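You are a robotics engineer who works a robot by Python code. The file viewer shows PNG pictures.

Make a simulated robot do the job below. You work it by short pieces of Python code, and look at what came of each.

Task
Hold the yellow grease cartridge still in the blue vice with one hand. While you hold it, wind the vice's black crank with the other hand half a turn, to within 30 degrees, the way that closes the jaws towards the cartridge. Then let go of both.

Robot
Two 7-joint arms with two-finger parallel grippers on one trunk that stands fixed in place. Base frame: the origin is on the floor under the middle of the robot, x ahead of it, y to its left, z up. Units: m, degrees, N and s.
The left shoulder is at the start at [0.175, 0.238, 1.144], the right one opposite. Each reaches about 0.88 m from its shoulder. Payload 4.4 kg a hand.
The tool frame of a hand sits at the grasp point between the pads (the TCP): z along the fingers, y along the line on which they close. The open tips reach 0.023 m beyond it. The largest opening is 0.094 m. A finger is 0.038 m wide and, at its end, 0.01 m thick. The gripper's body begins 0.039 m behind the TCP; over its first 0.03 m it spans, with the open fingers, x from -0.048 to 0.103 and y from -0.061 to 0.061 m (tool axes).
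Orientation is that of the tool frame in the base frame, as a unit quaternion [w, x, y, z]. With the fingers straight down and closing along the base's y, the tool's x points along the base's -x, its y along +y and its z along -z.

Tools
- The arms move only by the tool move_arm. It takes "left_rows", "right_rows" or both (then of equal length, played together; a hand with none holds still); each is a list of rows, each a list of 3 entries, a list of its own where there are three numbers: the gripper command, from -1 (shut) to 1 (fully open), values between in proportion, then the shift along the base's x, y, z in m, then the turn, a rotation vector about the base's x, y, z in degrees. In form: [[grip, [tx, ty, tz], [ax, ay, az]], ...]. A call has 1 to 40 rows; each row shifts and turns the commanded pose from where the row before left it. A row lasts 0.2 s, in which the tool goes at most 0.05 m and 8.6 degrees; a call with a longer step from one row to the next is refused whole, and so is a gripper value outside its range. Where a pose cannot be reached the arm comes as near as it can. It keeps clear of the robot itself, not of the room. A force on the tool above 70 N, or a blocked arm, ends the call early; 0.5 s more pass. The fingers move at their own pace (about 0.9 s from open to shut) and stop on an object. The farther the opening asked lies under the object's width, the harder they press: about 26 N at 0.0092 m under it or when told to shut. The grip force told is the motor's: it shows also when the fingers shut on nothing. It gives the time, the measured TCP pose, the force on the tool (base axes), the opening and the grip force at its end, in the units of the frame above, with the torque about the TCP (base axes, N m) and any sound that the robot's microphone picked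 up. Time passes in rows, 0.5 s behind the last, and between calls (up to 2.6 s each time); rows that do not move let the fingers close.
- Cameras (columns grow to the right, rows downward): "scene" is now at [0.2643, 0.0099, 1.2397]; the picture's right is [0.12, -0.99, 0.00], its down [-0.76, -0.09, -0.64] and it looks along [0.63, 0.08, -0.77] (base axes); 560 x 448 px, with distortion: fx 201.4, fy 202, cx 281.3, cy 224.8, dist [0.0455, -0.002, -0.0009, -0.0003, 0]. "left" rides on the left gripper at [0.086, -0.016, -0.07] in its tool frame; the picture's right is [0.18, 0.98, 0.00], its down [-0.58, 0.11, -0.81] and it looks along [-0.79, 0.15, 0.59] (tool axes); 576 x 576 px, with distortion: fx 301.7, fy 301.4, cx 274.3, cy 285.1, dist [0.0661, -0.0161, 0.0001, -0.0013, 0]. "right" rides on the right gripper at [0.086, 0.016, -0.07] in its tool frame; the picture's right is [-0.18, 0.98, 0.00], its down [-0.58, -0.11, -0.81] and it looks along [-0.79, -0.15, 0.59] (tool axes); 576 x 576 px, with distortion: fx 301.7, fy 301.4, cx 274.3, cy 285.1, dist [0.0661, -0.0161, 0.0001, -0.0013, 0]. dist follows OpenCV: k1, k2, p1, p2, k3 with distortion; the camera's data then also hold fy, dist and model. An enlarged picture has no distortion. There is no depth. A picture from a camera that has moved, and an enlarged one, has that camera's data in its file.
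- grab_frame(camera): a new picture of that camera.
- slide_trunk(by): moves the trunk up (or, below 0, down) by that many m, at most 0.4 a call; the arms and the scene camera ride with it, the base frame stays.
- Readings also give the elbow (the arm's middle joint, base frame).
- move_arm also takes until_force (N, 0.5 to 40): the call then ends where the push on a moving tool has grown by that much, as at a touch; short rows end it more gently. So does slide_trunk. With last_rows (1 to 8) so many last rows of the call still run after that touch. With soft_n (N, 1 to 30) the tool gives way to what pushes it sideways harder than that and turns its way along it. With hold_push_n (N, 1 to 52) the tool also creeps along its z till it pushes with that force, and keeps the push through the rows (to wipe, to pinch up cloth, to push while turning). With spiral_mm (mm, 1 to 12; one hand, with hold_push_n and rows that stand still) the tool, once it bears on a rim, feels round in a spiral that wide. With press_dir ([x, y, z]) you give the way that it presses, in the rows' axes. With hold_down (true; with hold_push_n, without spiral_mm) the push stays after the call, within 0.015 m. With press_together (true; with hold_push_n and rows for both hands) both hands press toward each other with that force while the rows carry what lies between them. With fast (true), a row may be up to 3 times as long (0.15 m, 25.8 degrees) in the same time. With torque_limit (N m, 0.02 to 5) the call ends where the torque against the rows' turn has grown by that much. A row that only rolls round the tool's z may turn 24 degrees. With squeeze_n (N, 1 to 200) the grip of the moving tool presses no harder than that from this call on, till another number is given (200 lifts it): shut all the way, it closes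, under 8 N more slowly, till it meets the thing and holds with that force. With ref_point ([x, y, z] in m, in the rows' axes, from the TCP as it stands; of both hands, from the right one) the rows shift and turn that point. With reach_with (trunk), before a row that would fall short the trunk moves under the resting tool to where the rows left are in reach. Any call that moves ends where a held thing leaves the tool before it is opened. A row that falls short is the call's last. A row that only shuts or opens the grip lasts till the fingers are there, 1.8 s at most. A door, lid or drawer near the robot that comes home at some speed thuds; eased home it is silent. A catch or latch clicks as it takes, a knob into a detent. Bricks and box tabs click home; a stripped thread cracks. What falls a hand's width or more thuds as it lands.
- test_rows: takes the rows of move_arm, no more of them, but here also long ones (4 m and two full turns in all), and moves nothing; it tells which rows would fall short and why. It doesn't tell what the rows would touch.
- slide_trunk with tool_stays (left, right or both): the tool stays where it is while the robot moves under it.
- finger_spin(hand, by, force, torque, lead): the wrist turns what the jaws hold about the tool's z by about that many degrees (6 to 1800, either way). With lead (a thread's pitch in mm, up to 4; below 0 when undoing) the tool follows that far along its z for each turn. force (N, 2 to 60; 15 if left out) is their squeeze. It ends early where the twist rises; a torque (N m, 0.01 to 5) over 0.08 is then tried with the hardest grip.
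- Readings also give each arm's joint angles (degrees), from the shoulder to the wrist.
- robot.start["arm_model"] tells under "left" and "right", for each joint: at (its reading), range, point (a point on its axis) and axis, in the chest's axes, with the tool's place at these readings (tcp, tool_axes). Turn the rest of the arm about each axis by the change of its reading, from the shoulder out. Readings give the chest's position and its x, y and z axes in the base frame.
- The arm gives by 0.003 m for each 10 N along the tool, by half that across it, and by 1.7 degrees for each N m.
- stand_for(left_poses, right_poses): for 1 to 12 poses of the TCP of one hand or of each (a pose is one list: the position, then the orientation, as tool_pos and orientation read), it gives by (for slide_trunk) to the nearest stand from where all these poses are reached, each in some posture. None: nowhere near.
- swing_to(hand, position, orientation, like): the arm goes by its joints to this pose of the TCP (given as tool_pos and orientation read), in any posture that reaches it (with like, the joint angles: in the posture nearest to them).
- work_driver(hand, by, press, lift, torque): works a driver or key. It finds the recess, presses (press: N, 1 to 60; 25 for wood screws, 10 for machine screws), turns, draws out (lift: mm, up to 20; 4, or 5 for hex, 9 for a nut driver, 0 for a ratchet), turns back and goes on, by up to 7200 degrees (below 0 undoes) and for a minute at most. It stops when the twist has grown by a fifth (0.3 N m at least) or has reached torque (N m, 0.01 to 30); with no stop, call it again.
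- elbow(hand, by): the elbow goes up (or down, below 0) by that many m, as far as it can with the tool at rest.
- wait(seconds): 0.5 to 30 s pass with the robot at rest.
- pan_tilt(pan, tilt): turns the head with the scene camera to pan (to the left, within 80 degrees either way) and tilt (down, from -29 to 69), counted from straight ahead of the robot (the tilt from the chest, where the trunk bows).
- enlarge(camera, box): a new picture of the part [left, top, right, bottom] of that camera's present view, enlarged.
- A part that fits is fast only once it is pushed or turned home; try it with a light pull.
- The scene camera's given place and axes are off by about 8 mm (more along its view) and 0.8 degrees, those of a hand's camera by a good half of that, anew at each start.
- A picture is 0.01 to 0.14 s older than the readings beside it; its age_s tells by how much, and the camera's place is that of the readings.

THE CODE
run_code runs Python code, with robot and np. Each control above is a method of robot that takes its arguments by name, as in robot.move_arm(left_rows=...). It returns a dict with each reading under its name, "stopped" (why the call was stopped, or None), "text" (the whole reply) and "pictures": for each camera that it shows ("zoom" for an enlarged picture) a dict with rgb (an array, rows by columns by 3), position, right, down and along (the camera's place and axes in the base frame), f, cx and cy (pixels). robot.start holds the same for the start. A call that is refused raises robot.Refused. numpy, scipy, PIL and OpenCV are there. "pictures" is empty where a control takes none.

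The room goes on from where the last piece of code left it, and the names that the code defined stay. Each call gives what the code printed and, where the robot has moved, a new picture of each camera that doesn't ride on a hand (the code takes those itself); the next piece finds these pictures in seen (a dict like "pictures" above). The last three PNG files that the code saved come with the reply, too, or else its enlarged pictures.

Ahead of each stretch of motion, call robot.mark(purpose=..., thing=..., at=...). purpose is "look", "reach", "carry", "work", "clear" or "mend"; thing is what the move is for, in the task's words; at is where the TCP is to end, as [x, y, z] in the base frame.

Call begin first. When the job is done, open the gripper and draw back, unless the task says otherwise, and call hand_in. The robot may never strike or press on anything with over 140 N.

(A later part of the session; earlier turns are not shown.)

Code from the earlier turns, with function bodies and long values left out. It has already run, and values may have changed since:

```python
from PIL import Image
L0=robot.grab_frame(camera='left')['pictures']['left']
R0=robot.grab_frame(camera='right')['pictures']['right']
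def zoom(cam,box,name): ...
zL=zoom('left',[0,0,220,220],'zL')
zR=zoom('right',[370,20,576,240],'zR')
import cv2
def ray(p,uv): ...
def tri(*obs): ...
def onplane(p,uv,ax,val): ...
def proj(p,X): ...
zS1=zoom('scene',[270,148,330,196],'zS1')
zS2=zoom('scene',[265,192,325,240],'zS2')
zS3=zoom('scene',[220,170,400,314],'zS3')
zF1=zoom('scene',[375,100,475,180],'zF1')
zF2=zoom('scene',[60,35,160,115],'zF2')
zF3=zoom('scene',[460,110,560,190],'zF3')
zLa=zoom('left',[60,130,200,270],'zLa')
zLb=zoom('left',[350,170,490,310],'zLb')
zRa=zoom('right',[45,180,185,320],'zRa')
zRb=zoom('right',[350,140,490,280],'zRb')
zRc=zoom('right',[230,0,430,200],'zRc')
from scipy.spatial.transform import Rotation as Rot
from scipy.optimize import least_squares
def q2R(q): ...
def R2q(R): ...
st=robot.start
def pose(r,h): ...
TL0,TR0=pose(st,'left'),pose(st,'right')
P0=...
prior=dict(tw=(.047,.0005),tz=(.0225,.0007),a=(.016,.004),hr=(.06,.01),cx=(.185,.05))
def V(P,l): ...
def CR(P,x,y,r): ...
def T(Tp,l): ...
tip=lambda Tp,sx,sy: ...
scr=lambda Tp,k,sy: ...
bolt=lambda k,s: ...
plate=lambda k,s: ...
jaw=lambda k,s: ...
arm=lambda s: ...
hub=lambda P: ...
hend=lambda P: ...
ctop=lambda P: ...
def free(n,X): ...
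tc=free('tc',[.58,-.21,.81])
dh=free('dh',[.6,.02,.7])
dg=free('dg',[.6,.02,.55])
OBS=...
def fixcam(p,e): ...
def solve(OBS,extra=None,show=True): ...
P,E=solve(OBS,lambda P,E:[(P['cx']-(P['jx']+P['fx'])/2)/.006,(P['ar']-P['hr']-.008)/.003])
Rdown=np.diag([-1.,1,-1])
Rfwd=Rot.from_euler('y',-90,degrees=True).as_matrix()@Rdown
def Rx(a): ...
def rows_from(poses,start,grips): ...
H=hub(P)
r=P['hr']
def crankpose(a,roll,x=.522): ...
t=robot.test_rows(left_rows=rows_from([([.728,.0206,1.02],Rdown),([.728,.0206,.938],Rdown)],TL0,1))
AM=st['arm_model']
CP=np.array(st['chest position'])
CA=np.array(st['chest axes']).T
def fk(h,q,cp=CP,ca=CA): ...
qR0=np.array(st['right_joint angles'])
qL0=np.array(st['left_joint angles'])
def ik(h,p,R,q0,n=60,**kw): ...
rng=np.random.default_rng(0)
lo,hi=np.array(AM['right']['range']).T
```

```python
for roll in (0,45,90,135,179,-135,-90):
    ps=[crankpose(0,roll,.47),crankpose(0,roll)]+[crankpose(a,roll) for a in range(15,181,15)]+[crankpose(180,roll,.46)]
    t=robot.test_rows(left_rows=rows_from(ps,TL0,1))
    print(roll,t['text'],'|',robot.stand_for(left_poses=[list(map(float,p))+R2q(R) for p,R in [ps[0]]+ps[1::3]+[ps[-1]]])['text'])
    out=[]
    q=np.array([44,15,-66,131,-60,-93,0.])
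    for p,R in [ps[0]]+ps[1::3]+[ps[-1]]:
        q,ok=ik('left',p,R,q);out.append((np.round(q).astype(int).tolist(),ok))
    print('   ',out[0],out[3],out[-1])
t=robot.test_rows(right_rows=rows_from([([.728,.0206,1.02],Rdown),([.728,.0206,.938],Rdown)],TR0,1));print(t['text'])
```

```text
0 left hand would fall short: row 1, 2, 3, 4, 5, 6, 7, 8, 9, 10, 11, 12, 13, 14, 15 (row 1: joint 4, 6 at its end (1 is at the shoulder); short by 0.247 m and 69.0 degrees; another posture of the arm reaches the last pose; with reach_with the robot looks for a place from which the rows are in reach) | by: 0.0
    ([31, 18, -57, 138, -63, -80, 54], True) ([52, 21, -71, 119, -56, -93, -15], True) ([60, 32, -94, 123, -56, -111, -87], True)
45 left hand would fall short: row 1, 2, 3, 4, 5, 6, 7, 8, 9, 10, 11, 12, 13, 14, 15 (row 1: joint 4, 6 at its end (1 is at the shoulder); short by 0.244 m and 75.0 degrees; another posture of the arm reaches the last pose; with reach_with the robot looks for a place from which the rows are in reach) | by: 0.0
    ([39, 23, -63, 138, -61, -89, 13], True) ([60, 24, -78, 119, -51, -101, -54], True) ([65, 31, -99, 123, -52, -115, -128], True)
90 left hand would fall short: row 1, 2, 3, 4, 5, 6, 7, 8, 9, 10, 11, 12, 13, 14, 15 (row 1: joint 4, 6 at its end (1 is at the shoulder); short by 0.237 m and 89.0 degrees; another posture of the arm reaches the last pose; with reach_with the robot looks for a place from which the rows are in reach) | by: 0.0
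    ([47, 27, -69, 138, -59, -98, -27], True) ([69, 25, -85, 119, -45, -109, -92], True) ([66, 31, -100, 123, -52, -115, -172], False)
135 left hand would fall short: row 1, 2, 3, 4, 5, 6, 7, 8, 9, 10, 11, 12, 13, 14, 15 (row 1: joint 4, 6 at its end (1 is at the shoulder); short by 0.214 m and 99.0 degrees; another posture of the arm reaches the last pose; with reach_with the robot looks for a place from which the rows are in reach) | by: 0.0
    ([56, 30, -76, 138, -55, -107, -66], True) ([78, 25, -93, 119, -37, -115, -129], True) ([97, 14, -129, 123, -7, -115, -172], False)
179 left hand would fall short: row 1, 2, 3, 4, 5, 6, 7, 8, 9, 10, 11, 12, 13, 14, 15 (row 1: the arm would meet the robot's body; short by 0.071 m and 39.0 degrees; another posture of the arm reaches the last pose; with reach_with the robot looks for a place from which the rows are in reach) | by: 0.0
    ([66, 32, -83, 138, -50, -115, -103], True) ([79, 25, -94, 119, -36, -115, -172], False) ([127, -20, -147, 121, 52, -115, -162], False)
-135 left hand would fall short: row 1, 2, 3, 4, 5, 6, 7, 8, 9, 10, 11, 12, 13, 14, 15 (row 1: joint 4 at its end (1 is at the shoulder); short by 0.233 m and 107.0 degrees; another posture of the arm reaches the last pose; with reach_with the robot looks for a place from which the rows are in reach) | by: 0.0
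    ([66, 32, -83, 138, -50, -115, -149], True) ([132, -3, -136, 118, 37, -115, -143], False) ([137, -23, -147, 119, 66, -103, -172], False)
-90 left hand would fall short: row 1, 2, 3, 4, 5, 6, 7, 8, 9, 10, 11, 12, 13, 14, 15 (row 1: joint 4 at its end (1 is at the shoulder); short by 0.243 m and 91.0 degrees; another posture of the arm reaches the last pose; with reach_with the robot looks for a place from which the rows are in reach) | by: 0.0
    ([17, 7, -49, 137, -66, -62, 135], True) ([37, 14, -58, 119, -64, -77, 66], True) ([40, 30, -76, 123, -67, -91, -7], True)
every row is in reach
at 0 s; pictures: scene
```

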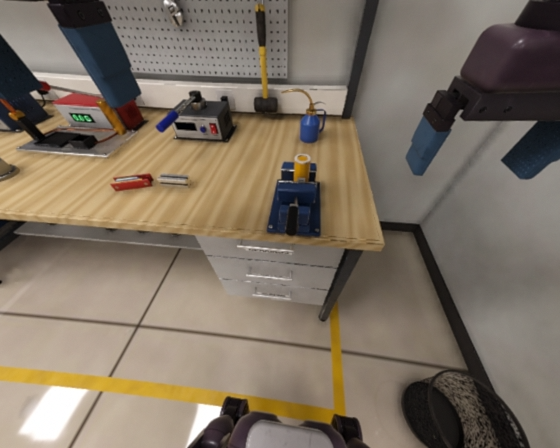

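```python
p,R=crankpose(0,0,.46)
qg,ok=ik('left',p,R,[40,25,-64,138,-61,-90,58]);print(qg,ok)
path=[]
for s in np.linspace(0,1,13)[1:]:
    q=qL0+(qg-qL0)*s;pp,RR,pts,_=fk('left',q);path.append((pp,RR));print(pp,RR[:,2],pts[3])
ps=[crankpose(0,0)]+[crankpose(a,0) for a in range(15,181,15)]+[crankpose(180,0,.45)]
print(robot.test_rows(left_rows=rows_from(path+ps,TL0,1))['text'])
# cartesian alternatives
for via in ([.45,.15,.95],[.47,.2,.95],[.5,.2,1.0],[.42,.1,.92]):
  for pit in (0,30,60):
    Rv=Rot.from_euler('y',-pit,degrees=True).as_matrix()@Rdown
    print(via,pit,robot.test_rows(left_rows=rows_from([(via,Rv),(p,R)]+ps,TL0,1))['text'][:200])
```

```text
[ 39.2427  23.3936 -64.6809 138.7476 -62.5015 -91.0867  58.5305] True
[0.5134 0.2332 1.138 ] [ 0.1089  0.0385 -0.9933] [0.398  0.5377 1.179 ]
[0.5449 0.2194 1.0917] [ 0.2223  0.0688 -0.9726] [0.4159 0.5257 1.1444]
[0.5685 0.2031 1.0479] [ 0.3381  0.0853 -0.9373] [0.4283 0.5126 1.1068]
[0.5838 0.1842 1.0078] [ 0.4535  0.0855 -0.8872] [0.4349 0.4984 1.0672]
[0.5911 0.1627 0.9731] [ 0.5652  0.0699 -0.822 ] [0.4355 0.483  1.0264]
[0.5904 0.1392 0.9449] [ 0.6696  0.0412 -0.7417] [0.43   0.4664 0.9856]
[0.5823 0.1148 0.9244] [ 0.7634  0.0052 -0.6459] [0.4187 0.4485 0.9457]
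[0.5674 0.0907 0.9123] [ 0.8442 -0.0304 -0.5353] [0.4019 0.4292 0.9076]
[0.5467 0.0686 0.9088] [ 0.9097 -0.057  -0.4114] [0.3799 0.4086 0.8723]
[0.5213 0.05   0.914 ] [ 0.9586 -0.0655 -0.2774] [0.3535 0.3866 0.8405]
[0.492  0.0364 0.927 ] [ 0.9893 -0.0482 -0.1381] [0.3232 0.3632 0.8129]
[0.46   0.0288 0.9467] [ 1. -0. -0.] [0.29   0.3385 0.7901]
every row is in reach
[0.45, 0.15, 0.95] 0 left hand would fall short: row 2, 3, 4, 5, 6, 7, 8, 9, 10, 11, 12, 13, 14, 15, 16 (row 2: joint 4, 6 at its end (1 is at the shoulder); short by 0.113 m and 84.0 degrees; another posture of the arm r
[0.45, 0.15, 0.95] 30 left hand would fall short: row 1, 2, 3, 4, 5, 6, 7, 8, 9, 10, 11, 12, 13, 14, 15, 16 (row 1: joint 4 at its end (1 is at the shoulder); short by 0.154 m and 18.0 degrees; another posture of the arm r
[0.45, 0.15, 0.95] 60 left hand would fall short: row 1, 2, 3, 4, 5, 6, 7, 8, 9, 10, 11, 12, 13, 14, 15, 16 (row 1: joint 4 at its end (1 is at the shoulder); short by 0.185 m and 44.0 degrees; another posture of the arm r
[0.47, 0.2, 0.95] 0 left hand would fall short: row 2, 3, 4, 5, 6, 7, 8, 9, 10, 11, 12, 13, 14, 15, 16 (row 2: joint 4, 6 at its end (1 is at the shoulder); short by 0.154 m and 82.0 degrees; another posture of the arm r
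[0.47, 0.2, 0.95] 30 left hand would fall short: row 1, 2, 3, 4, 5, 6, 7, 8, 9, 10, 11, 12, 13, 14, 15, 16 (row 1: joint 4, 6 at its end (1 is at the shoulder); short by 0.132 m and 17.0 degrees; another posture of the ar
[0.47, 0.2, 0.95] 60 left hand would fall short: row 1, 2, 3, 4, 5, 6, 7, 8, 9, 10, 11, 12, 13, 14, 15, 16 (row 1: joint 4 at its end (1 is at the shoulder); short by 0.168 m and 42.0 degrees; another posture of the arm r
[0.5, 0.2, 1.0] 0 left hand would fall short: row 2, 3, 4, 5, 6, 7, 8, 9, 10, 11, 12, 13, 14, 15, 16 (row 2: joint 4, 6 at its end (1 is at the shoulder); short by 0.147 m and 72.0 degrees; another posture of the arm r
[0.5, 0.2, 1.0] 30 left hand would fall short: row 1, 2, 3, 4, 5, 6, 7, 8, 9, 10, 11, 12, 13, 14, 15, 16 (row 1: joint 4, 6 at its end (1 is at the shoulder); short by 0.073 m and 12.0 degrees; another posture of the ar
[0.5, 0.2, 1.0] 60 left hand would fall short: row 1, 2, 3, 4, 5, 6, 7, 8, 9, 10, 11, 12, 13, 14, 15, 16 (row 1: joint 4 at its end (1 is at the shoulder); short by 0.123 m and 38.0 degrees; another posture of the arm r
[0.42, 0.1, 0.92] 0 left hand would fall short: row 2, 3, 4, 5, 6, 7, 8, 9, 10, 11, 12, 13, 14, 15, 16 (row 2: joint 3, 4 at its end (1 is at the shoulder); short by 0.079 m and 83.0 degrees; another posture of the arm r
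[0.42, 0.1, 0.92] 30 left hand would fall short: row 1, 2, 3, 4, 5, 6, 7, 8, 9, 10, 11, 12, 13, 14, 15, 16 (row 1: joint 4, 6 at its end (1 is at the shoulder); short by 0.203 m and 20.0 degrees; another posture of the ar
[0.42, 0.1, 0.92] 60 left hand would fall short: row 1, 2, 3, 4, 5, 6, 7, 8, 9, 10, 11, 12, 13, 14, 15, 16 (row 1: joint 4 at its end (1 is at the shoulder); short by 0.233 m and 46.0 degrees; another posture of the arm r
at 0 s; pictures: scene
```

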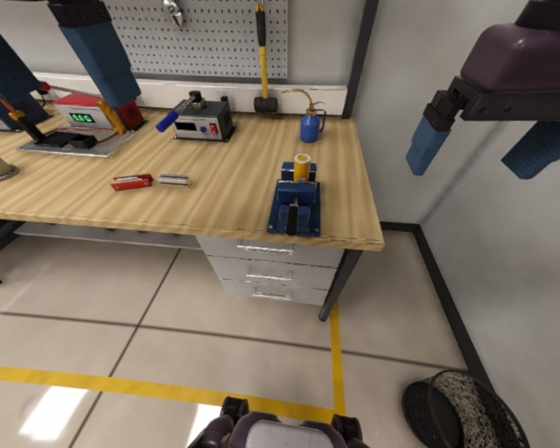

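```python
def bez(pts,s):
    pts=[np.array(p,float) for p in pts]
    while len(pts)>1: pts=[a*(1-s)+b*s for a,b in zip(pts,pts[1:])]
    return pts[0]
def Rp(pit): return Rot.from_euler('y',-pit,degrees=True).as_matrix()@Rdown
ps=[crankpose(0,0)]+[crankpose(a,0) for a in range(15,181,15)]+[crankpose(180,0,.45)]
hp=np.array([[x,H[1]+.012*np.cos(t),H[2]+r+.012*np.sin(t)] for x in np.linspace(.499,.566,8) for t in np.linspace(0,6.28,9)])
def clear(pp,RR):
    l=(hp-pp)@RR
    def bd(lo,hi): return np.linalg.norm(np.maximum(0,np.maximum(np.array(lo)-l,l-np.array(hi))),axis=1).min()
    return min(bd([-.048,-.07,-.2],[.11,.07,-.039]),bd([-.019,.047,-.04],[.019,.062,.023]),bd([-.019,-.062,-.04],[.019,-.047,.023]))
for end in ([.51,.029,.995],[.50,.029,.985],[.485,.029,.975]):
  for c1,c2 in (([.54,.19,1.11],[.58,.06,1.02]),([.56,.2,1.09],[.60,.07,1.0]),([.54,.15,1.13],[.57,.03,1.03]),([.57,.2,1.07],[.58,.08,.99])):
    path=[(bez([TL0[0],c1,c2,end],s),Rp(90*s)) for s in np.linspace(0,1,15)[1:]]
    print(end,c1,c2,round(min(clear(*x) for x in path),3),robot.test_rows(left_rows=rows_from(path+ps,TL0,1))['text'][:220])
```

```text
[0.51, 0.029, 0.995] [0.54, 0.19, 1.11] [0.58, 0.06, 1.02] 0.017 left hand would fall short: row 8, 9, 10, 11, 12, 13, 14, 15, 16, 17, 18, 19, 20, 21, 22, 23, 24, 25, 26, 27, 28 (row 8: joint 4, 6 at its end (1 is at the shoulder); short by 0.023 m and 7.0 degrees; another posture of 
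[0.51, 0.029, 0.995] [0.56, 0.2, 1.09] [0.6, 0.07, 1.0] 0.007 every row is in reach
[0.51, 0.029, 0.995] [0.54, 0.15, 1.13] [0.57, 0.03, 1.03] 0.021 left hand would fall short: row 14, 15, 16, 17, 18, 19, 20, 21, 22, 23, 24, 25, 26, 27, 28 (row 14: joint 6, 7 at its end (1 is at the shoulder); short by 0.004 m and 1.0 degrees; another posture of the arm reaches the l
[0.51, 0.029, 0.995] [0.57, 0.2, 1.07] [0.58, 0.08, 0.99] 0.011 every row is in reach
[0.5, 0.029, 0.985] [0.54, 0.19, 1.11] [0.58, 0.06, 1.02] 0.021 left hand would fall short: row 7, 8, 9, 10, 11, 12, 13, 14, 15, 16, 17, 18, 19, 20, 21, 22, 23, 24, 25, 26, 27, 28 (row 7: joint 4, 6 at its end (1 is at the shoulder); short by 0.009 m and 3.0 degrees; another posture 
[0.5, 0.029, 0.985] [0.56, 0.2, 1.09] [0.6, 0.07, 1.0] 0.01 every row is in reach
[0.5, 0.029, 0.985] [0.54, 0.15, 1.13] [0.57, 0.03, 1.03] 0.025 left hand would fall short: row 14, 15, 16, 17, 18, 19, 20, 21, 22, 23, 24, 25, 26, 27, 28 (row 14: the arm would meet the robot's body; short by 0.009 m and 4.0 degrees; another posture of the arm reaches the last pose;
[0.5, 0.029, 0.985] [0.57, 0.2, 1.07] [0.58, 0.08, 0.99] 0.014 every row is in reach
[0.485, 0.029, 0.975] [0.54, 0.19, 1.11] [0.58, 0.06, 1.02] 0.027 left hand would fall short: row 7, 8, 9, 10, 11, 12, 13, 14, 15, 16, 17, 18, 19, 20, 21, 22, 23, 24, 25, 26, 27, 28 (row 7: joint 4, 6 at its end (1 is at the shoulder); short by 0.014 m and 4.0 degrees; another posture 
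[0.485, 0.029, 0.975] [0.56, 0.2, 1.09] [0.6, 0.07, 1.0] 0.015 every row is in reach
[0.485, 0.029, 0.975] [0.54, 0.15, 1.13] [0.57, 0.03, 1.03] 0.033 left hand would fall short: row 14, 15, 16, 17, 18, 19, 20, 21, 22, 23, 24, 25, 26, 27, 28 (row 14: joint 6, 7 at its end (1 is at the shoulder); short by 0.018 m and 6.0 degrees; another posture of the arm reaches the l
[0.485, 0.029, 0.975] [0.57, 0.2, 1.07] [0.58, 0.08, 0.99] 0.011 left hand would fall short: row 8, 9, 10, 11, 12, 13, 14, 15 (row 8: joint 4, 6 at its end (1 is at the shoulder); short by 0.011 m and 3.0 degrees; another posture of the arm reaches the last pose; with reach_with the r
at 0 s; pictures: scene
```

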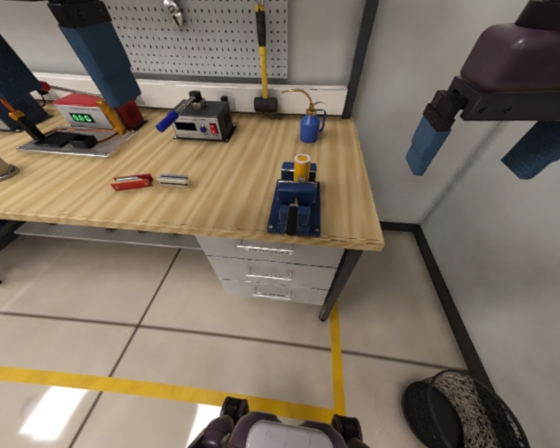

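```python
def ease(n,k=2):
    w=np.ones(n)
    for i in range(min(k,n//2)): w[i]=w[-1-i]=(i+1)/(k+1)
    return np.cumsum(w)/w.sum()
preR=np.array([.728,.0206,1.003])
path=[(bez([TR0[0],[.68,-.02,1.09],preR],s),Rdown) for s in ease(12)]
rows=rows_from(path,TR0,1);print(max(np.linalg.norm(x[1]) for x in rows))
robot.mark(purpose='reach',thing='yellow grease cartridge',at=[.728,.0206,.938])
r1=robot.move_arm(right_rows=rows);print(r1['text'])
cmdR=(preR,Rdown)
R1=robot.grab_frame(camera='right')['pictures']['right'];Image.fromarray(R1['rgb']).save('R1.png')
zR1=zoom('right',[110,0,390,280],'zR1')
```

```text
0.041693835371671
clock: 2.8
left_tool_pos: [0.4743, 0.2445, 1.1846]
left_orientation: [0.0, 0.001, 1.0, -0.001]
left_ft_force: [0.3, -0.1, 0.8]
left_torque: [-0.01, 0.0, 0.04]
left_width: 0.094
left_gripper_force: 0.1
left_joint angles: [94.3, 83.8, -31.6, 130.0, 119.8, -110.7, 76.9]
left_elbow: [0.378, 0.5509, 1.2129]
right_tool_pos: [0.7276, 0.0222, 1.0025]
right_orientation: [0.0, -0.001, 1.0, -0.001]
right_ft_force: [0.0, 0.0, -0.1]
right_torque: [-0.01, 0.04, -0.01]
right_width: 0.0941
right_gripper_force: 0.0
right_joint angles: [106.3, 33.3, -67.9, 74.9, -92.9, 94.5, -116.0]
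right_elbow: [0.5498, -0.2735, 1.1387]
right joints allow a turn about the tool's z of: [290.0, -50.0]
trunk travel left (down, up): [-0.147, 0.242]
chest position: [0.1268, 0.0004, 1.1383]
chest axes: [[0.927, 0.0, -0.375], [0.0, 1.0, -0.0001], [0.375, 0.0001, 0.927]]
head pan, tilt: [6.8, 50.3]
zR1 {'position': array([0.6407, 0.0401, 1.0718]), 'right': array([ 0.1836,  0.983 , -0.0024]), 'down': array([ 0.5824, -0.1069,  0.8059]), 'along': array([ 0.7919, -0.1492, -0.5921]), 'f': 629.8, 'cx': 336.2, 'cy': 578.5, 'age_s': 0.104} (576, 576, 3)
at 3 s; pictures: scene, R1.png, zR1.png
```

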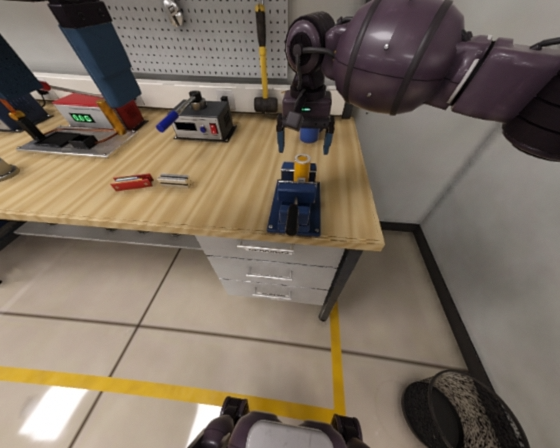

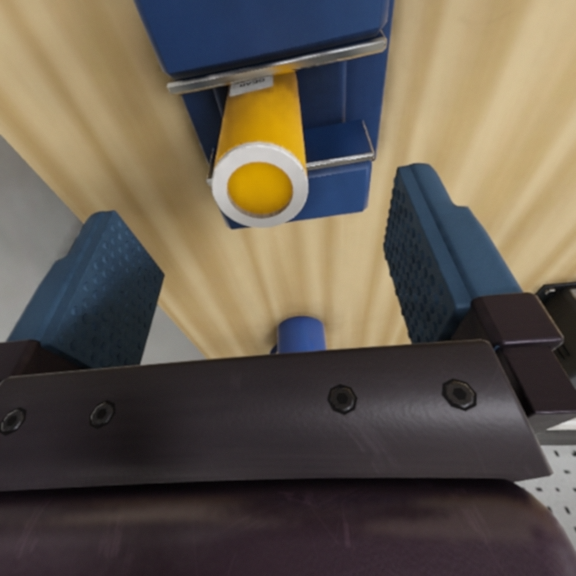

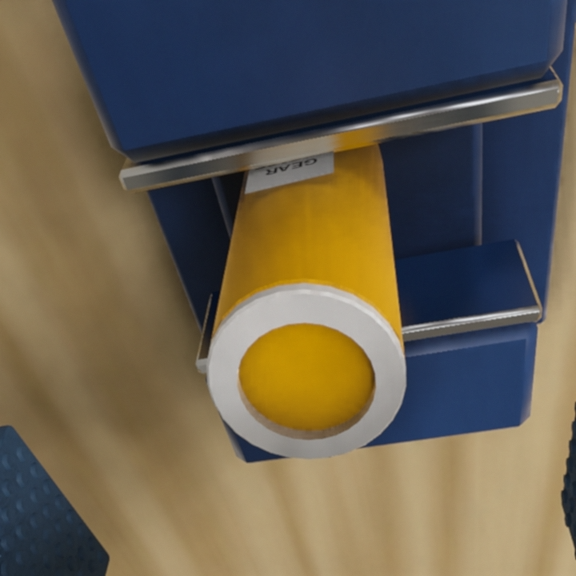

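```python
TR1=pose(r1,'right')
zS4=zoom('scene',[262,122,346,189],'zS4')
OBS2=OBS+[('R',zR1,(307,376),ctop,2),('R',zR1,(123,184),jaw('jx',-1),4),('R',zR1,(560,98),jaw('jx',1),4),('R',zR1,(540,313),jaw('fx',1),4),('R',zR1,(198,365),jaw('fx',-1),4)]
ex=lambda P,E:[(P['ar']-P['hr']-.008)/.003]
P,E=solve(OBS2,ex)
print('cart top',ctop(P),'handle end',hend(P),'hub',hub(P),np.degrees([P['psi'],P['th']]),jaw('jx',1)(P),jaw('fx',1)(P))
print([proj(fixcam(zS4,E['S']),tip(TR1,1,s)(P)) for s in (1,-1)])
```

```text
zS4 {'position': array([0.2642, 0.01  , 1.2399]), 'right': array([ 0.1183, -0.993 ,  0.0001]), 'down': array([-0.7641, -0.0911, -0.6386]), 'along': array([ 0.6342,  0.0755, -0.7695]), 'f': 1349.1, 'cx': 129.2, 'cy': 680.3, 'age_s': 0.095} (445, 560, 3)
{'a': (0.0183, 0.0003), 'tw': (0.0473, 0.0003), 'tz': (0.0223, 0.0007), 'sx': (0.0255, 0.0005), 'sz': (-0.0479, 0.0008), 's1': (0.0214, 0.0003), 's2': (0.039, 0.0004), 'x0': (0.5546, 0.0011), 'y0': (0.0296, 0.0005), 'z0': (0.8802, 0.0017), 'psi': (0.0074, 0.0026), 'bx': (0.0455, 0.0008), 'bx2': (0.2405, 0.0017), 'by': (0.0605, 0.0003), 'bz': (-0.0475, 0.0015), 'ax': (0.0096, 0.0006), 'ar': (0.0731, 0.0011), 'aw': (0.0078, 0.0003), 'th': (-0.0054, 0.0053), 'jx': (0.1494, 0.0011), 'jy': (0.0499, 0.0005), 'jz': (0.0197, 0.0017), 'fx': (0.1999, 0.0015), 'hr': (0.0642, 0.003), 'hx': (-0.0552, 0.0024), 'cx': (0.1691, 0.002), 'cy': (-0.008, 0.0006), 'cz': (0.0776, 0.0021), 'tc0': (0.5947, 0.0028), 'tc1': (-0.1875, 0.0014), 'tc2': (0.8188, 0.005), 'dh0': (0.6017, 0.0019), 'dh1': (0.0249, 0.001), 'dh2': (0.7214, 0.0035), 'dg0': (0.6005, 0.0026), 'dg1': (0.0249, 0.0013), 'dg2': (0.5277, 0.006)}
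S [-0.0038 -0.0049  0.0048] [ 0.2287 -0.8579  0.2599]
L [-0.0054  0.0003  0.0097] [-0.1648  0.2785  0.334 ]
R [ 0.004  -0.0007  0.0113] [ 0.4663  0.4644 -0.3706]
[0.5 0.7 0.7 0.3 0.3 0.7 0.6 0.6 0.2 0.3 1.2 0.5 0.5 0.4 0.2 0.5 0.2 0.1
 1.  0.6 0.5 0.  0.7 0.5 0.7 0.8 0.8 0.7 0.5 0.2 0.3 0.8 0.6 0.9 0.4 0.2
 0.3 1.3 0.7 0.5 0.7 0.5 1.6 0.1 0.1 0.8 0.1 0.3 0.2 0.4 0.7 1.  0.5 1.2
 0.4 0.6]
cart top [0.7237 0.0229 0.9578] handle end [0.4994 0.0295 0.9444] hub [0.5546 0.0296 0.8802] [ 0.4246 -0.3097] [0.7036 0.0806 0.8999] [0.7541 0.081  0.8999]
[array([[139.9594, 197.3724]]), array([[407.4478, 211.0799]])]
at 3 s; pictures: zS4.png
```

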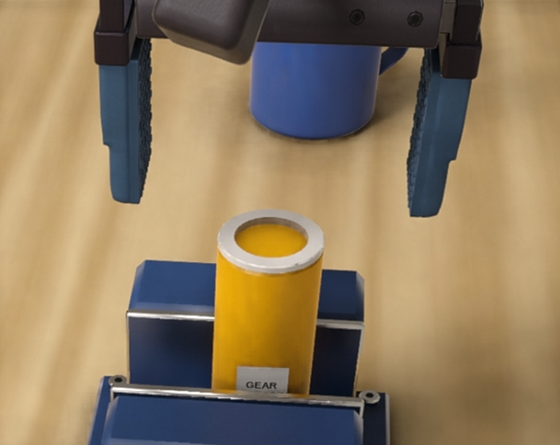

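```python
OBS3=OBS2+[('S',zS4,(139,203),tip(TR1,1,1),1.5),('S',zS4,(410,216),tip(TR1,1,-1),1.5),('S',zS4,(357,17),scr(TR1,'s1',-1),1.5),('S',zS4,(416,19),scr(TR1,'s2',-1),1.5),('S',zS4,(270.5,237),ctop,1.5)]
P,E=solve(OBS3,ex)
print('cart top',ctop(P),'handle end',hend(P),'hub',hub(P),np.degrees([P['psi'],P['th']]),jaw('jx',1)(P),jaw('fx',1)(P))
c=fixcam(zR1,E['R']);print([onplane(c,uv,2,ctop(P)[2]) for uv in ((207,372),(406,372),(307,457),(305,290))])
```

```text
{'a': (0.0185, 0.0002), 'tw': (0.0477, 0.0002), 'tz': (0.0223, 0.0007), 'sx': (0.0259, 0.0004), 'sz': (-0.0483, 0.0008), 's1': (0.0216, 0.0002), 's2': (0.0394, 0.0003), 'x0': (0.5545, 0.001), 'y0': (0.0299, 0.0005), 'z0': (0.8816, 0.0015), 'psi': (0.0084, 0.0025), 'bx': (0.0456, 0.0008), 'bx2': (0.2411, 0.0017), 'by': (0.0604, 0.0003), 'bz': (-0.0471, 0.0014), 'ax': (0.0093, 0.0006), 'ar': (0.0731, 0.0011), 'aw': (0.0078, 0.0003), 'th': (-0.0054, 0.0053), 'jx': (0.1485, 0.001), 'jy': (0.0496, 0.0004), 'jz': (0.0208, 0.0015), 'fx': (0.1989, 0.0013), 'hr': (0.0641, 0.003), 'hx': (-0.0555, 0.0024), 'cx': (0.1671, 0.0014), 'cy': (-0.0081, 0.0005), 'cz': (0.0792, 0.0016), 'tc0': (0.5952, 0.0028), 'tc1': (-0.187, 0.0013), 'tc2': (0.8202, 0.0049), 'dh0': (0.6023, 0.0018), 'dh1': (0.0252, 0.001), 'dh2': (0.7234, 0.0033), 'dg0': (0.6017, 0.0023), 'dg1': (0.0252, 0.0013), 'dg2': (0.5301, 0.0057)}
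S [-0.0039 -0.0038  0.0046] [ 0.4811 -0.8771  0.1996]
L [-0.0054  0.0001  0.0086] [-0.3463  0.2855  0.3176]
R [ 0.0039 -0.001   0.0101] [ 0.226   0.552  -0.3388]
[0.4 0.7 1.  0.7 0.4 0.5 0.6 0.6 0.2 0.3 1.1 0.3 0.5 0.4 0.9 0.8 0.1 0.2
 0.7 1.8 0.4 0.1 0.8 0.5 0.7 0.9 1.1 0.7 0.6 0.2 0.2 0.6 0.7 0.9 0.3 0.4
 0.1 1.3 0.9 0.2 0.8 0.5 1.3 0.3 0.1 0.7 0.1 0.3 0.2 0.3 0.6 1.9 0.7 1.
 0.2 0.8 1.3 0.6 0.1 0.6 1.1]
cart top [0.7217 0.0232 0.9608] handle end [0.4991 0.0297 0.9457] hub [0.5545 0.0299 0.8816] [ 0.4791 -0.3069] [0.7026 0.0807 0.9024] [0.753  0.0811 0.9024]
[array([0.7173, 0.0052, 0.9608]), array([0.7238, 0.0429, 0.9608]), array([0.7419, 0.0196, 0.9608]), array([0.7045, 0.0272, 0.9608])]
at 3 s; pictures: none, as the robot has not moved
```

```python
G=lambda w:2*w/.094-1
tgt=np.array([.722,.0233,.940])
ss=ease(6)
path=[(TR1[0]+(tgt-TR1[0])*s,Rdown) for s in ss]
robot.mark(purpose='reach',thing='yellow grease cartridge',at=tgt.tolist())
r2=robot.move_arm(right_rows=rows_from(path,(TR1[0],Rdown),[G(.094-.034*s) for s in ss]));print(r2['text'])
TR2=pose(r2,'right')
R2=robot.grab_frame(camera='right')['pictures']['right'];Image.fromarray(R2['rgb']).save('R2.png')
zS5=zoom('scene',[270,140,334,191],'zS5')
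print(proj(fixcam(R2,E['R']),ctop(P)))
```

```text
clock: 4.4
left_tool_pos: [0.4743, 0.2444, 1.1847]
left_orientation: [0.0, 0.001, 1.0, -0.001]
left_ft_force: [-0.5, -0.1, -0.1]
left_torque: [0.02, -0.04, -0.01]
left_width: 0.094
left_gripper_force: 0.1
left_joint angles: [94.2, 83.8, -31.6, 130.0, 119.8, -110.7, 76.9]
left_elbow: [0.378, 0.5509, 1.2129]
right_tool_pos: [0.7234, 0.0222, 0.9406]
right_orientation: [-0.002, 0.0, 1.0, -0.001]
right_ft_force: [0.2, 0.6, -0.2]
right_torque: [-0.03, 0.0, 0.02]
right_width: 0.0601
right_gripper_force: 0.0
right_joint angles: [101.9, 32.1, -70.4, 75.6, -96.2, 89.9, -115.4]
right_elbow: [0.5489, -0.2729, 1.1051]
right joints allow a turn about the tool's z of: [290.0, -50.0]
trunk travel left (down, up): [-0.147, 0.242]
chest position: [0.1267, 0.0003, 1.1383]
chest axes: [[0.927, 0.0, -0.375], [0.0, 1.0, 0.0], [0.375, 0.0, 0.927]]
head pan, tilt: [6.8, 50.3]
zS5 {'position': array([0.2641, 0.0099, 1.2399]), 'right': array([ 0.1183, -0.993 ,  0.    ]), 'down': array([-0.7641, -0.091 , -0.6387]), 'along': array([ 0.6342,  0.0755, -0.7695]), 'f': 1770.7, 'cx': 98.9, 'cy': 738.6, 'age_s': 0.11} (445, 560, 3)
[[256.5373 328.4804]]
at 4 s; pictures: scene, R2.png, zS5.png
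```

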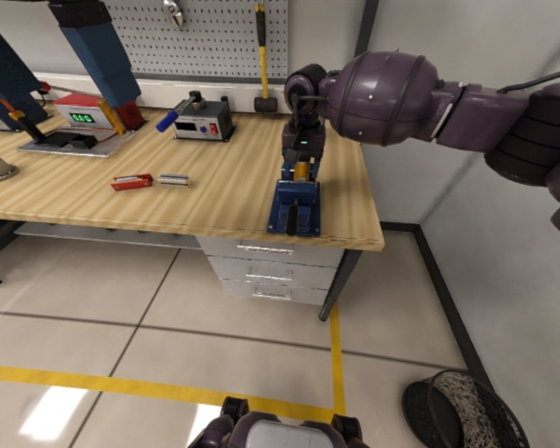

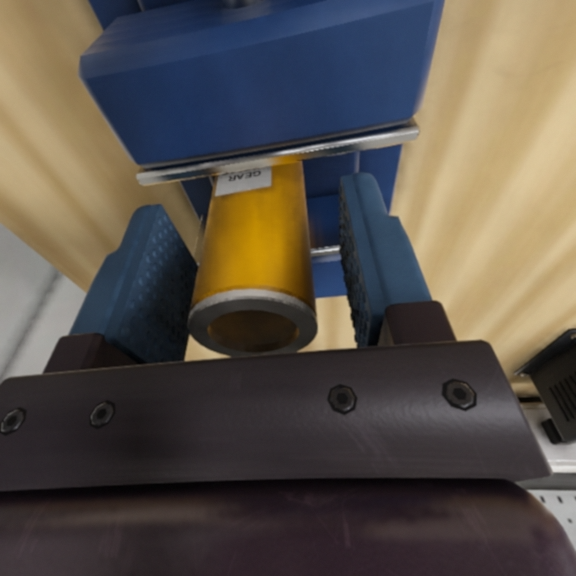

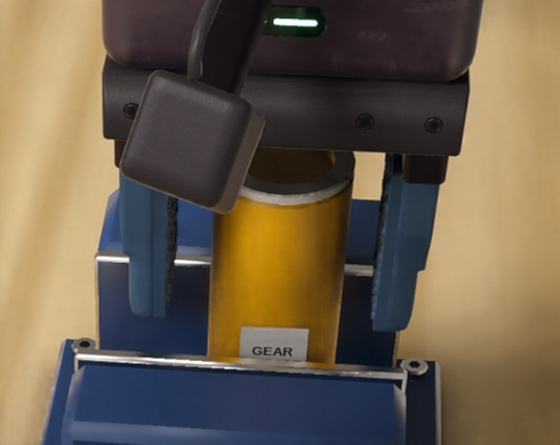

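```python
r3=robot.move_arm(right_rows=[[-1,[0,0,0],[0,0,0]]],squeeze_n=18);print(r3['text'])
TR3=pose(r3,'right')
zS6=zoom('scene',[270,140,334,191],'zS6')
zR3=zoom('right',[110,60,430,380],'zR3')
```

```text
clock: 6.1
left_tool_pos: [0.4743, 0.2443, 1.1846]
left_orientation: [0.0, 0.001, 1.0, -0.001]
left_ft_force: [0.5, 0.4, -0.1]
left_mean force: [-0.1, -0.08, 0.03]
left_torque: [-0.02, -0.01, 0.0]
left_width: 0.094
left_gripper_force: 0.2
left_joint angles: [94.2, 83.8, -31.6, 130.0, 119.8, -110.7, 76.9]
left_elbow: [0.378, 0.5509, 1.2129]
right_tool_pos: [0.7229, 0.0215, 0.9405]
right_orientation: [-0.002, 0.0, 1.0, 0.0]
right_ft_force: [0.1, 0.2, 0.3]
right_mean force: [0.24, -0.24, 0.05]
right_torque: [0.03, -0.03, -0.02]
right_width: 0.0399
right_gripper_force: 15.7
right_joint angles: [101.8, 32.2, -70.3, 75.6, -96.2, 89.8, -115.4]
right_elbow: [0.5482, -0.2764, 1.1077]
right joints allow a turn about the tool's z of: [290.0, -50.0]
trunk travel left (down, up): [-0.147, 0.242]
chest position: [0.1267, 0.0003, 1.1383]
chest axes: [[0.927, 0.0, -0.375], [0.0, 1.0, 0.0], [0.375, 0.0, 0.927]]
head pan, tilt: [6.8, 50.3]
zS6 {'position': array([0.2641, 0.0098, 1.2399]), 'right': array([ 0.1183, -0.993 ,  0.    ]), 'down': array([-0.7641, -0.091 , -0.6387]), 'along': array([ 0.6342,  0.0756, -0.7695]), 'f': 1770.7, 'cx': 98.9, 'cy': 738.6, 'age_s': 0.116} (445, 560, 3)
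zR3 {'position': array([0.6358, 0.0385, 1.0107]), 'right': array([ 0.1848,  0.9827, -0.0018]), 'down': array([ 0.5852, -0.1086,  0.8036]), 'along': array([ 0.7896, -0.1495, -0.5953]), 'f': 553.6, 'cx': 294.8, 'cy': 402.0, 'age_s': 0.091} (576, 576, 3)
at 6 s; pictures: scene, zS6.png, zR3.png
```

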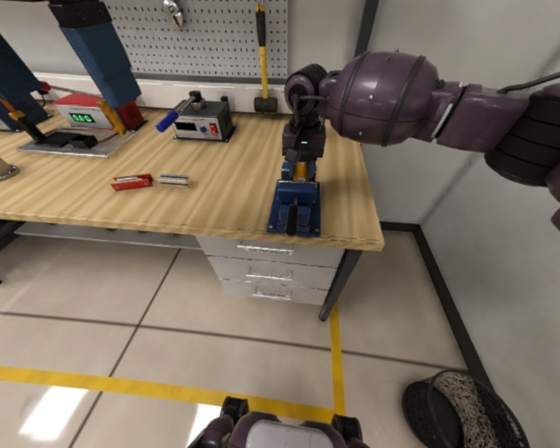

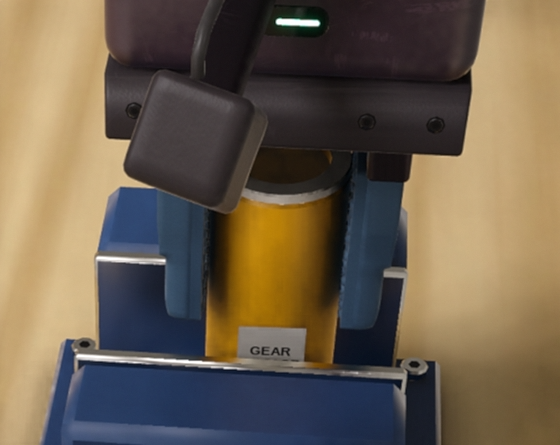

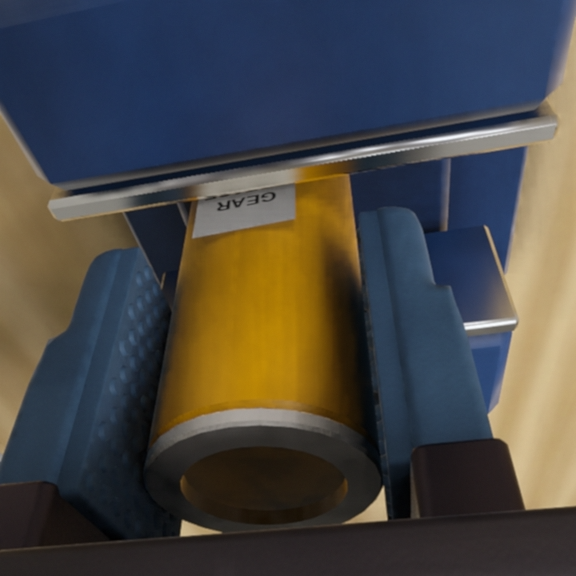

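```python
import time
H=hub(P).copy();r=P['hr']
TL3=pose(r3,'left')
obst=[[x,H[1]+.012*np.cos(t),H[2]+r+.012*np.sin(t)] for x in np.linspace(.499,.566,8) for t in np.linspace(0,6.28,9)]
obst+=[[x,H[1]+y,z] for x in (.555,.575) for y in (-.014,.014) for z in np.linspace(.867,.95,6)]
obst+=[[x,H[1]+y,.90] for x in np.linspace(.59,.7,6) for y in np.linspace(-.045,.045,5)]
obst+=[[x,y,.825] for x in np.linspace(.58,.7,5) for y in np.linspace(-.1,.35,20)]
obst+=[[.60,y,z] for y in np.linspace(-.03,.08,5) for z in np.linspace(.98,1.12,6)]
hp=np.array(obst)
def mk(c1,c2,end,pw,ss): return [(bez([TL3[0],c1,c2,end],s),Rp(90*s**pw)) for s in ss]
c=[]
for k in range(4000):
    c1=rng.uniform([.5,.15,1.0],[.6,.26,1.14]);c2=rng.uniform([.5,.03,.85],[.6,.2,1.04]);end=rng.uniform([.455,.03,.94],[.5,.03,1.0]);pw=rng.uniform(.8,1.3)
    path=mk(c1,c2,end,pw,np.linspace(0,1,21));cl=min(clear(*x) for x in path)
    if cl>.02: c.append((sum(np.linalg.norm(a[0]-b[0]) for a,b in zip(path,path[1:]))+np.linalg.norm(end-crankpose(0,0)[0]),cl,c1,c2,end,pw))
c.sort(key=lambda x:x[0]);print(len(c))
ps=[crankpose(0,0)]+[crankpose(a,0) for a in range(15,181,15)]+[crankpose(180,0,.45)]
t0=time.time();good=[]
for x in c[::max(1,len(c)//70)]:
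    if time.time()-t0>60:break
    t=robot.test_rows(left_rows=rows_from(mk(*x[2:],ease(16))+ps,TL3,1))['text']
    if t.startswith('every'): good.append(x);print(x)
print(time.time()-t0)
```

```text
320
60.659658908843994
at 6 s; pictures: scene
```

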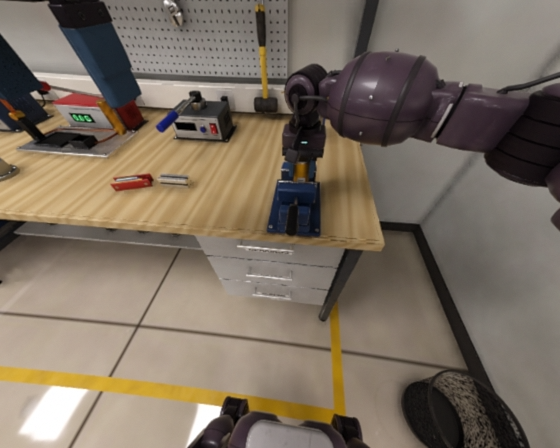

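```python
SH=np.array([.175,.238,1.144])
def wd(path): return np.array([np.linalg.norm(p-.162*R[:,2]-SH) for p,R in path])
def show(path,tag=''):
    t=robot.test_rows(left_rows=rows_from(path+ps,TL3,1))['text']
    i=t.find('(');print(tag,'clear',round(min(clear(*x) for x in path),3),'wd',round(wd(path).min(),3),t if i<0 else t[i:i+110]);return i<0
show(mk([.57,.2,1.07],[.58,.08,.99],[.5,.029,.985],1,np.linspace(0,1,15)[1:]),'old')
for pts in ([[.58,.23,1.08],[.60,.17,.90],[.48,.12,.88],[.455,.03,.935]],
            [[.58,.22,1.08],[.60,.16,.93],[.47,.11,.89],[.46,.03,.94]],
            [[.58,.22,1.08],[.60,.18,.90],[.46,.13,.87],[.46,.03,.93]],
            [[.57,.2,1.10],[.60,.10,1.05],[.55,.04,1.02],[.50,.03,.99]],
            [[.57,.2,1.10],[.62,.10,1.05],[.53,.05,1.02],[.495,.03,.985]]):
    for pw in (.85,1,1.15):
        show([(bez([TL3[0]]+pts,s),Rp(90*s**pw)) for s in ease(18)],str(pts)+str(pw))
```

```text
old clear 0.015 wd 0.278 every row is in reach
[[0.58, 0.23, 1.08], [0.6, 0.17, 0.9], [0.48, 0.12, 0.88], [0.455, 0.03, 0.935]]0.85 clear 0.005 wd 0.27 (row 9: the arm would meet the robot's body; short by 0.007 m and 1.0 degrees; another posture of the arm reac
[[0.58, 0.23, 1.08], [0.6, 0.17, 0.9], [0.48, 0.12, 0.88], [0.455, 0.03, 0.935]]1 clear 0.006 wd 0.271 (row 11: the arm would meet the robot's body; short by 0.012 m and 3.0 degrees; another posture of the arm rea
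[[0.58, 0.23, 1.08], [0.6, 0.17, 0.9], [0.48, 0.12, 0.88], [0.455, 0.03, 0.935]]1.15 clear 0.006 wd 0.272 every row is in reach
[[0.58, 0.22, 1.08], [0.6, 0.16, 0.93], [0.47, 0.11, 0.89], [0.46, 0.03, 0.94]]0.85 clear 0.0 wd 0.265 (row 8: joint 4, 6 at its end (1 is at the shoulder); short by 0.007 m and 2.0 degrees; another posture of the
[[0.58, 0.22, 1.08], [0.6, 0.16, 0.93], [0.47, 0.11, 0.89], [0.46, 0.03, 0.94]]1 clear 0.0 wd 0.266 (row 10: joint 4, 6 at its end (1 is at the shoulder); short by 0.021 m and 5.0 degrees; another posture of th
[[0.58, 0.22, 1.08], [0.6, 0.16, 0.93], [0.47, 0.11, 0.89], [0.46, 0.03, 0.94]]1.15 clear 0.0 wd 0.267 (row 10: joint 4, 6 at its end (1 is at the shoulder); short by 0.008 m and 2.0 degrees; another posture of th
[[0.58, 0.22, 1.08], [0.6, 0.18, 0.9], [0.46, 0.13, 0.87], [0.46, 0.03, 0.93]]0.85 clear 0.01 wd 0.265 (row 9: joint 4, 6 at its end (1 is at the shoulder); short by 0.026 m and 5.0 degrees; another posture of the
[[0.58, 0.22, 1.08], [0.6, 0.18, 0.9], [0.46, 0.13, 0.87], [0.46, 0.03, 0.93]]1 clear 0.011 wd 0.266 (row 10: joint 4 at its end (1 is at the shoulder); short by 0.023 m and 5.0 degrees; another posture of the a
[[0.58, 0.22, 1.08], [0.6, 0.18, 0.9], [0.46, 0.13, 0.87], [0.46, 0.03, 0.93]]1.15 clear 0.012 wd 0.267 (row 10: joint 4 at its end (1 is at the shoulder); short by 0.008 m and 2.0 degrees; another posture of the a
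[[0.57, 0.2, 1.1], [0.6, 0.1, 1.05], [0.55, 0.04, 1.02], [0.5, 0.03, 0.99]]0.85 clear 0.006 wd 0.29 (row 17: joint 6, 7 at its end (1 is at the shoulder); short by 0.004 m and 1.0 degrees; another posture of th
[[0.57, 0.2, 1.1], [0.6, 0.1, 1.05], [0.55, 0.04, 1.02], [0.5, 0.03, 0.99]]1 clear 0.006 wd 0.291 (row 17: joint 6, 7 at its end (1 is at the shoulder); short by 0.003 m and 1.0 degrees; another posture of th
[[0.57, 0.2, 1.1], [0.6, 0.1, 1.05], [0.55, 0.04, 1.02], [0.5, 0.03, 0.99]]1.15 clear 0.006 wd 0.292 (row 18: joint 6, 7 at its end (1 is at the shoulder); short by 0.008 m and 3.0 degrees; another posture of th
[[0.57, 0.2, 1.1], [0.62, 0.1, 1.05], [0.53, 0.05, 1.02], [0.495, 0.03, 0.985]]0.85 clear 0.004 wd 0.284 (row 17: joint 6, 7 at its end (1 is at the shoulder); short by 0.007 m and 2.0 degrees; another posture of th
[[0.57, 0.2, 1.1], [0.62, 0.1, 1.05], [0.53, 0.05, 1.02], [0.495, 0.03, 0.985]]1 clear 0.003 wd 0.285 (row 17: joint 6, 7 at its end (1 is at the shoulder); short by 0.006 m and 2.0 degrees; another posture of th
[[0.57, 0.2, 1.1], [0.62, 0.1, 1.05], [0.53, 0.05, 1.02], [0.495, 0.03, 0.985]]1.15 clear 0.003 wd 0.285 (row 17: joint 6, 7 at its end (1 is at the shoulder); short by 0.005 m and 2.0 degrees; another posture of th
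at 6 s; pictures: scene
```

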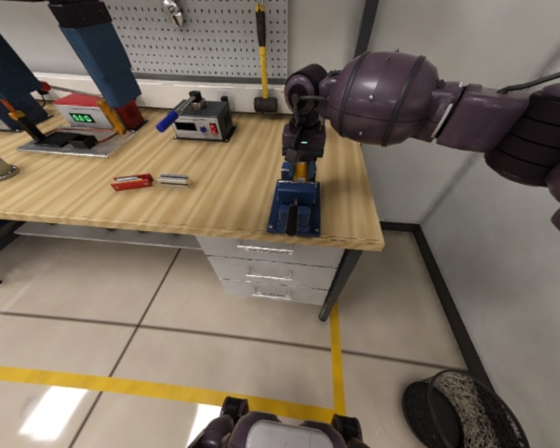

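```python
from scipy.optimize import minimize
def clear(pp,RR,w=.052):
    l=(hp-pp)@RR
    def bd(lo,hi): return np.linalg.norm(np.maximum(0,np.maximum(np.array(lo)-l,l-np.array(hi))),axis=1).min()
    return min(bd([-.048,-.065,-.2],[.04,.065,-.039]),bd([0,-.045,-.2],[.11,.02,-.045]),bd([-.019,w/2,-.04],[.019,w/2+.015,.023]),bd([-.019,-w/2-.015,-.04],[.019,-w/2,.023]))
end=np.array([.46,.030,.940])
def mk2(x,ss):
    pts=[np.r_[TL3[0],0]]+list(x.reshape(-1,4))+[np.r_[end,.9]]
    out=[]
    for s in ss:
        b=bez(pts,s);out.append((b[:3],Rp(100*b[3])))
    return out
def cost(x):
    path=mk2(x,np.linspace(0,1,25))
    pp=np.array([np.r_[p,.1*np.arctan2(R[0,2],-R[2,2])] for p,R in path]);d=np.diff(pp,axis=0)
    cl=np.array([clear(*a) for a in path])
    return 24*(d**2).sum()+200*(np.diff(d,axis=0)**2).sum()+300*(np.maximum(0,.027-cl)**2).sum()+300*(np.maximum(0,.298-wd(path))**2).sum()
x0=np.array([[.58,.23,1.08,.2],[.62,.17,.90,.45],[.48,.12,.86,.7]]).ravel()
o=minimize(cost,x0,method='BFGS',options=dict(maxiter=60));xo=o.x;print(xo.reshape(-1,4),o.fun)
path=mk2(xo,ease(18))
for (p,R),w in zip(path,wd(path)):print(p,round(np.degrees(np.arctan2(R[0,2],-R[2,2]))),round(clear(p,R),3),round(w,3))
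show(path)
```

```text
[[0.5197 0.1925 1.0452 0.2381]
 [0.7428 0.1519 0.8399 0.5079]
 [0.3839 0.1516 0.8517 0.9243]] 0.38001043107918064
[0.4785 0.24   1.1728] 2 0.153 0.354
[0.4891 0.2316 1.1485] 6 0.131 0.34
[0.5082 0.2196 1.1108] 12 0.1 0.324
[0.528  0.2084 1.0731] 19 0.075 0.313
[0.5458 0.1978 1.0365] 25 0.06 0.306
[0.5594 0.1879 1.0023] 32 0.048 0.302
[0.5672 0.1784 0.9712] 39 0.039 0.299
[0.5685 0.1693 0.9443] 47 0.036 0.298
[0.5629 0.1602 0.922 ] 54 0.043 0.297
[0.5508 0.1507 0.9049] 61 0.037 0.297
[0.5335 0.1404 0.8934] 67 0.034 0.298
[0.5126 0.1289 0.8876] 74 0.024 0.299
[0.4904 0.1155 0.8875] 79 0.039 0.301
[0.4701 0.0997 0.8931] 84 0.035 0.303
[0.4552 0.0807 0.904 ] 88 0.025 0.305
[0.4502 0.0577 0.9199] 90 0.026 0.308
[0.4548 0.0398 0.9328] 90 0.022 0.313
[0.46 0.03 0.94] 90 0.021 0.316
 clear 0.021 wd 0.297 every row is in reach
at 6 s; pictures: scene
```

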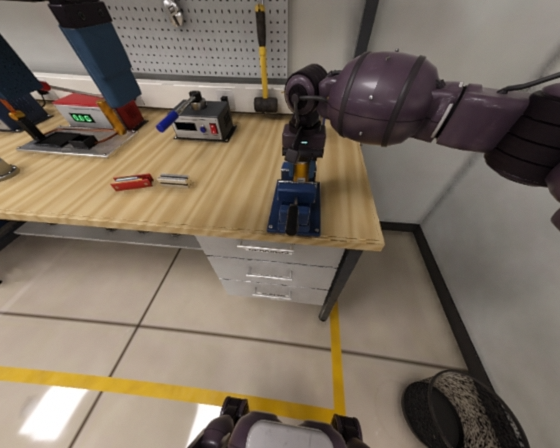

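```python
ss=ease(20);path=mk2(xo,ss)
grips=[G(.094-.042*min(1,s/.45)) for s in ss]
if show(path):
    robot.mark(purpose='reach',thing="vice's black crank",at=[.520,.030,.946])
    r4=robot.move_arm(left_rows=rows_from(path,TL3,grips));print(r4['text'])
    TL4=pose(r4,'left')
    L4=robot.grab_frame(camera='left')['pictures']['left'];Image.fromarray(L4['rgb']).save('L4.png')
    zS7=zoom('scene',[240,180,350,268],'zS7')
```

```text
clear 0.021 wd 0.297 every row is in reach
clock: 10.5
left_tool_pos: [0.4596, 0.0305, 0.9418]
left_orientation: [0.705, -0.001, 0.71, 0.002]
left_ft_force: [-0.6, 0.0, 0.1]
left_torque: [0.0, 0.0, -0.02]
left_width: 0.0521
left_gripper_force: 0.1
left_joint angles: [46.3, 27.2, -70.3, 138.7, -60.2, -98.9, 63.6]
left_elbow: [0.3353, 0.3491, 0.8164]
right_tool_pos: [0.7229, 0.0215, 0.9405]
right_orientation: [-0.002, 0.0, 1.0, 0.0]
right_ft_force: [-0.2, -0.4, 2.4]
right_torque: [0.03, 0.0, -0.03]
right_width: 0.0399
right_gripper_force: 15.3
right_joint angles: [101.9, 32.3, -70.3, 75.7, -96.2, 89.9, -115.4]
right_elbow: [0.5482, -0.2764, 1.1077]
left joints allow a turn about the tool's z of: [240.0, -130.0]
trunk travel left (down, up): [-0.147, 0.242]
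chest position: [0.127, 0.0003, 1.1379]
chest axes: [[0.9265, 0.0, -0.3763], [0.0, 1.0, 0.0], [0.3763, 0.0, 0.9265]]
head pan, tilt: [6.8, 50.3]
zS7 {'position': array([0.2645, 0.0099, 1.2394]), 'right': array([ 0.1183, -0.993 ,  0.    ]), 'down': array([-0.7641, -0.091 , -0.6387]), 'along': array([ 0.6342,  0.0755, -0.7695]), 'f': 1024.4, 'cx': 210.8, 'cy': 226.5, 'age_s': 0.097} (445, 560, 3)
at 11 s; pictures: scene, L4.png, zS7.png
```

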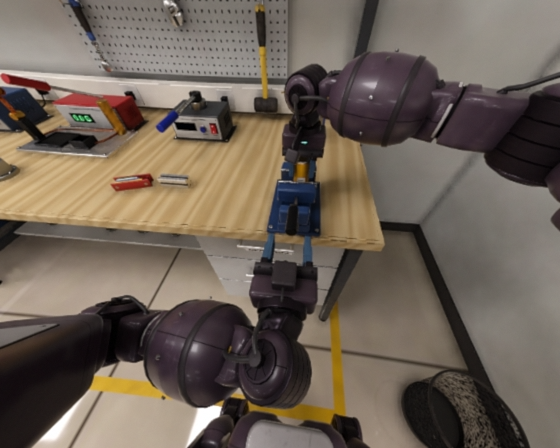

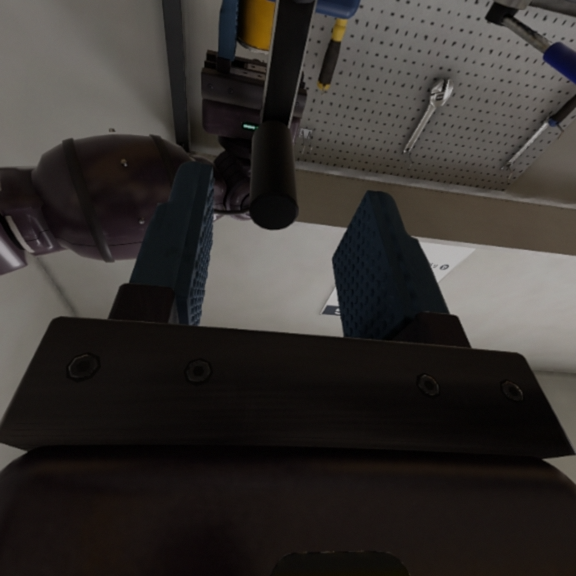

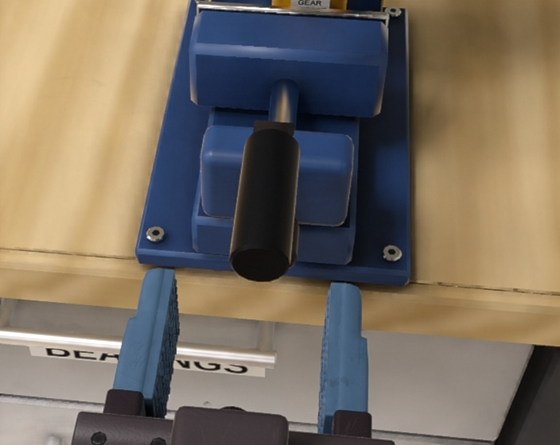

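```python
zL4=zoom('left',[160,0,410,250],'zL4')
Image.fromarray((255*(zL4['rgb']/255.)**.55).astype(np.uint8)).save('zL4.png')
print(proj(fixcam(zL4,E['L']),[hend(P),CR(P,0,0,P['hr']),hub(P)]))
zS8=zoom('scene',[272,168,328,212],'zS8')
zR4=zoom('right',[110,60,430,380],'zR4')
```

```text
zL4 {'position': array([0.3892, 0.0153, 0.8572]), 'right': array([-0.0053,  0.9832, -0.1824]), 'down': array([-0.8024,  0.1047,  0.5877]), 'along': array([0.5969, 0.1494, 0.7883]), 'f': 703.0, 'cx': 263.3, 'cy': 647.1, 'age_s': 0.117} (576, 576, 3)
[[274.3895 453.1882]
 [271.046  298.4171]
 [346.8622 -98.7378]]
zS8 {'position': array([0.2645, 0.0099, 1.2394]), 'right': array([ 0.1183, -0.993 ,  0.    ]), 'down': array([-0.7641, -0.091 , -0.6387]), 'along': array([ 0.6342,  0.0755, -0.7695]), 'f': 2018.1, 'cx': 92.7, 'cy': 569.0, 'age_s': 0.097} (445, 560, 3)
zR4 {'position': array([0.6359, 0.0384, 1.0107]), 'right': array([ 0.1849,  0.9827, -0.0014]), 'down': array([ 0.5856, -0.1091,  0.8032]), 'along': array([ 0.7892, -0.1493, -0.5957]), 'f': 553.6, 'cx': 294.8, 'cy': 402.0, 'age_s': 0.105} (576, 576, 3)
at 11 s; pictures: zL4.png, zS8.png, zR4.png
```

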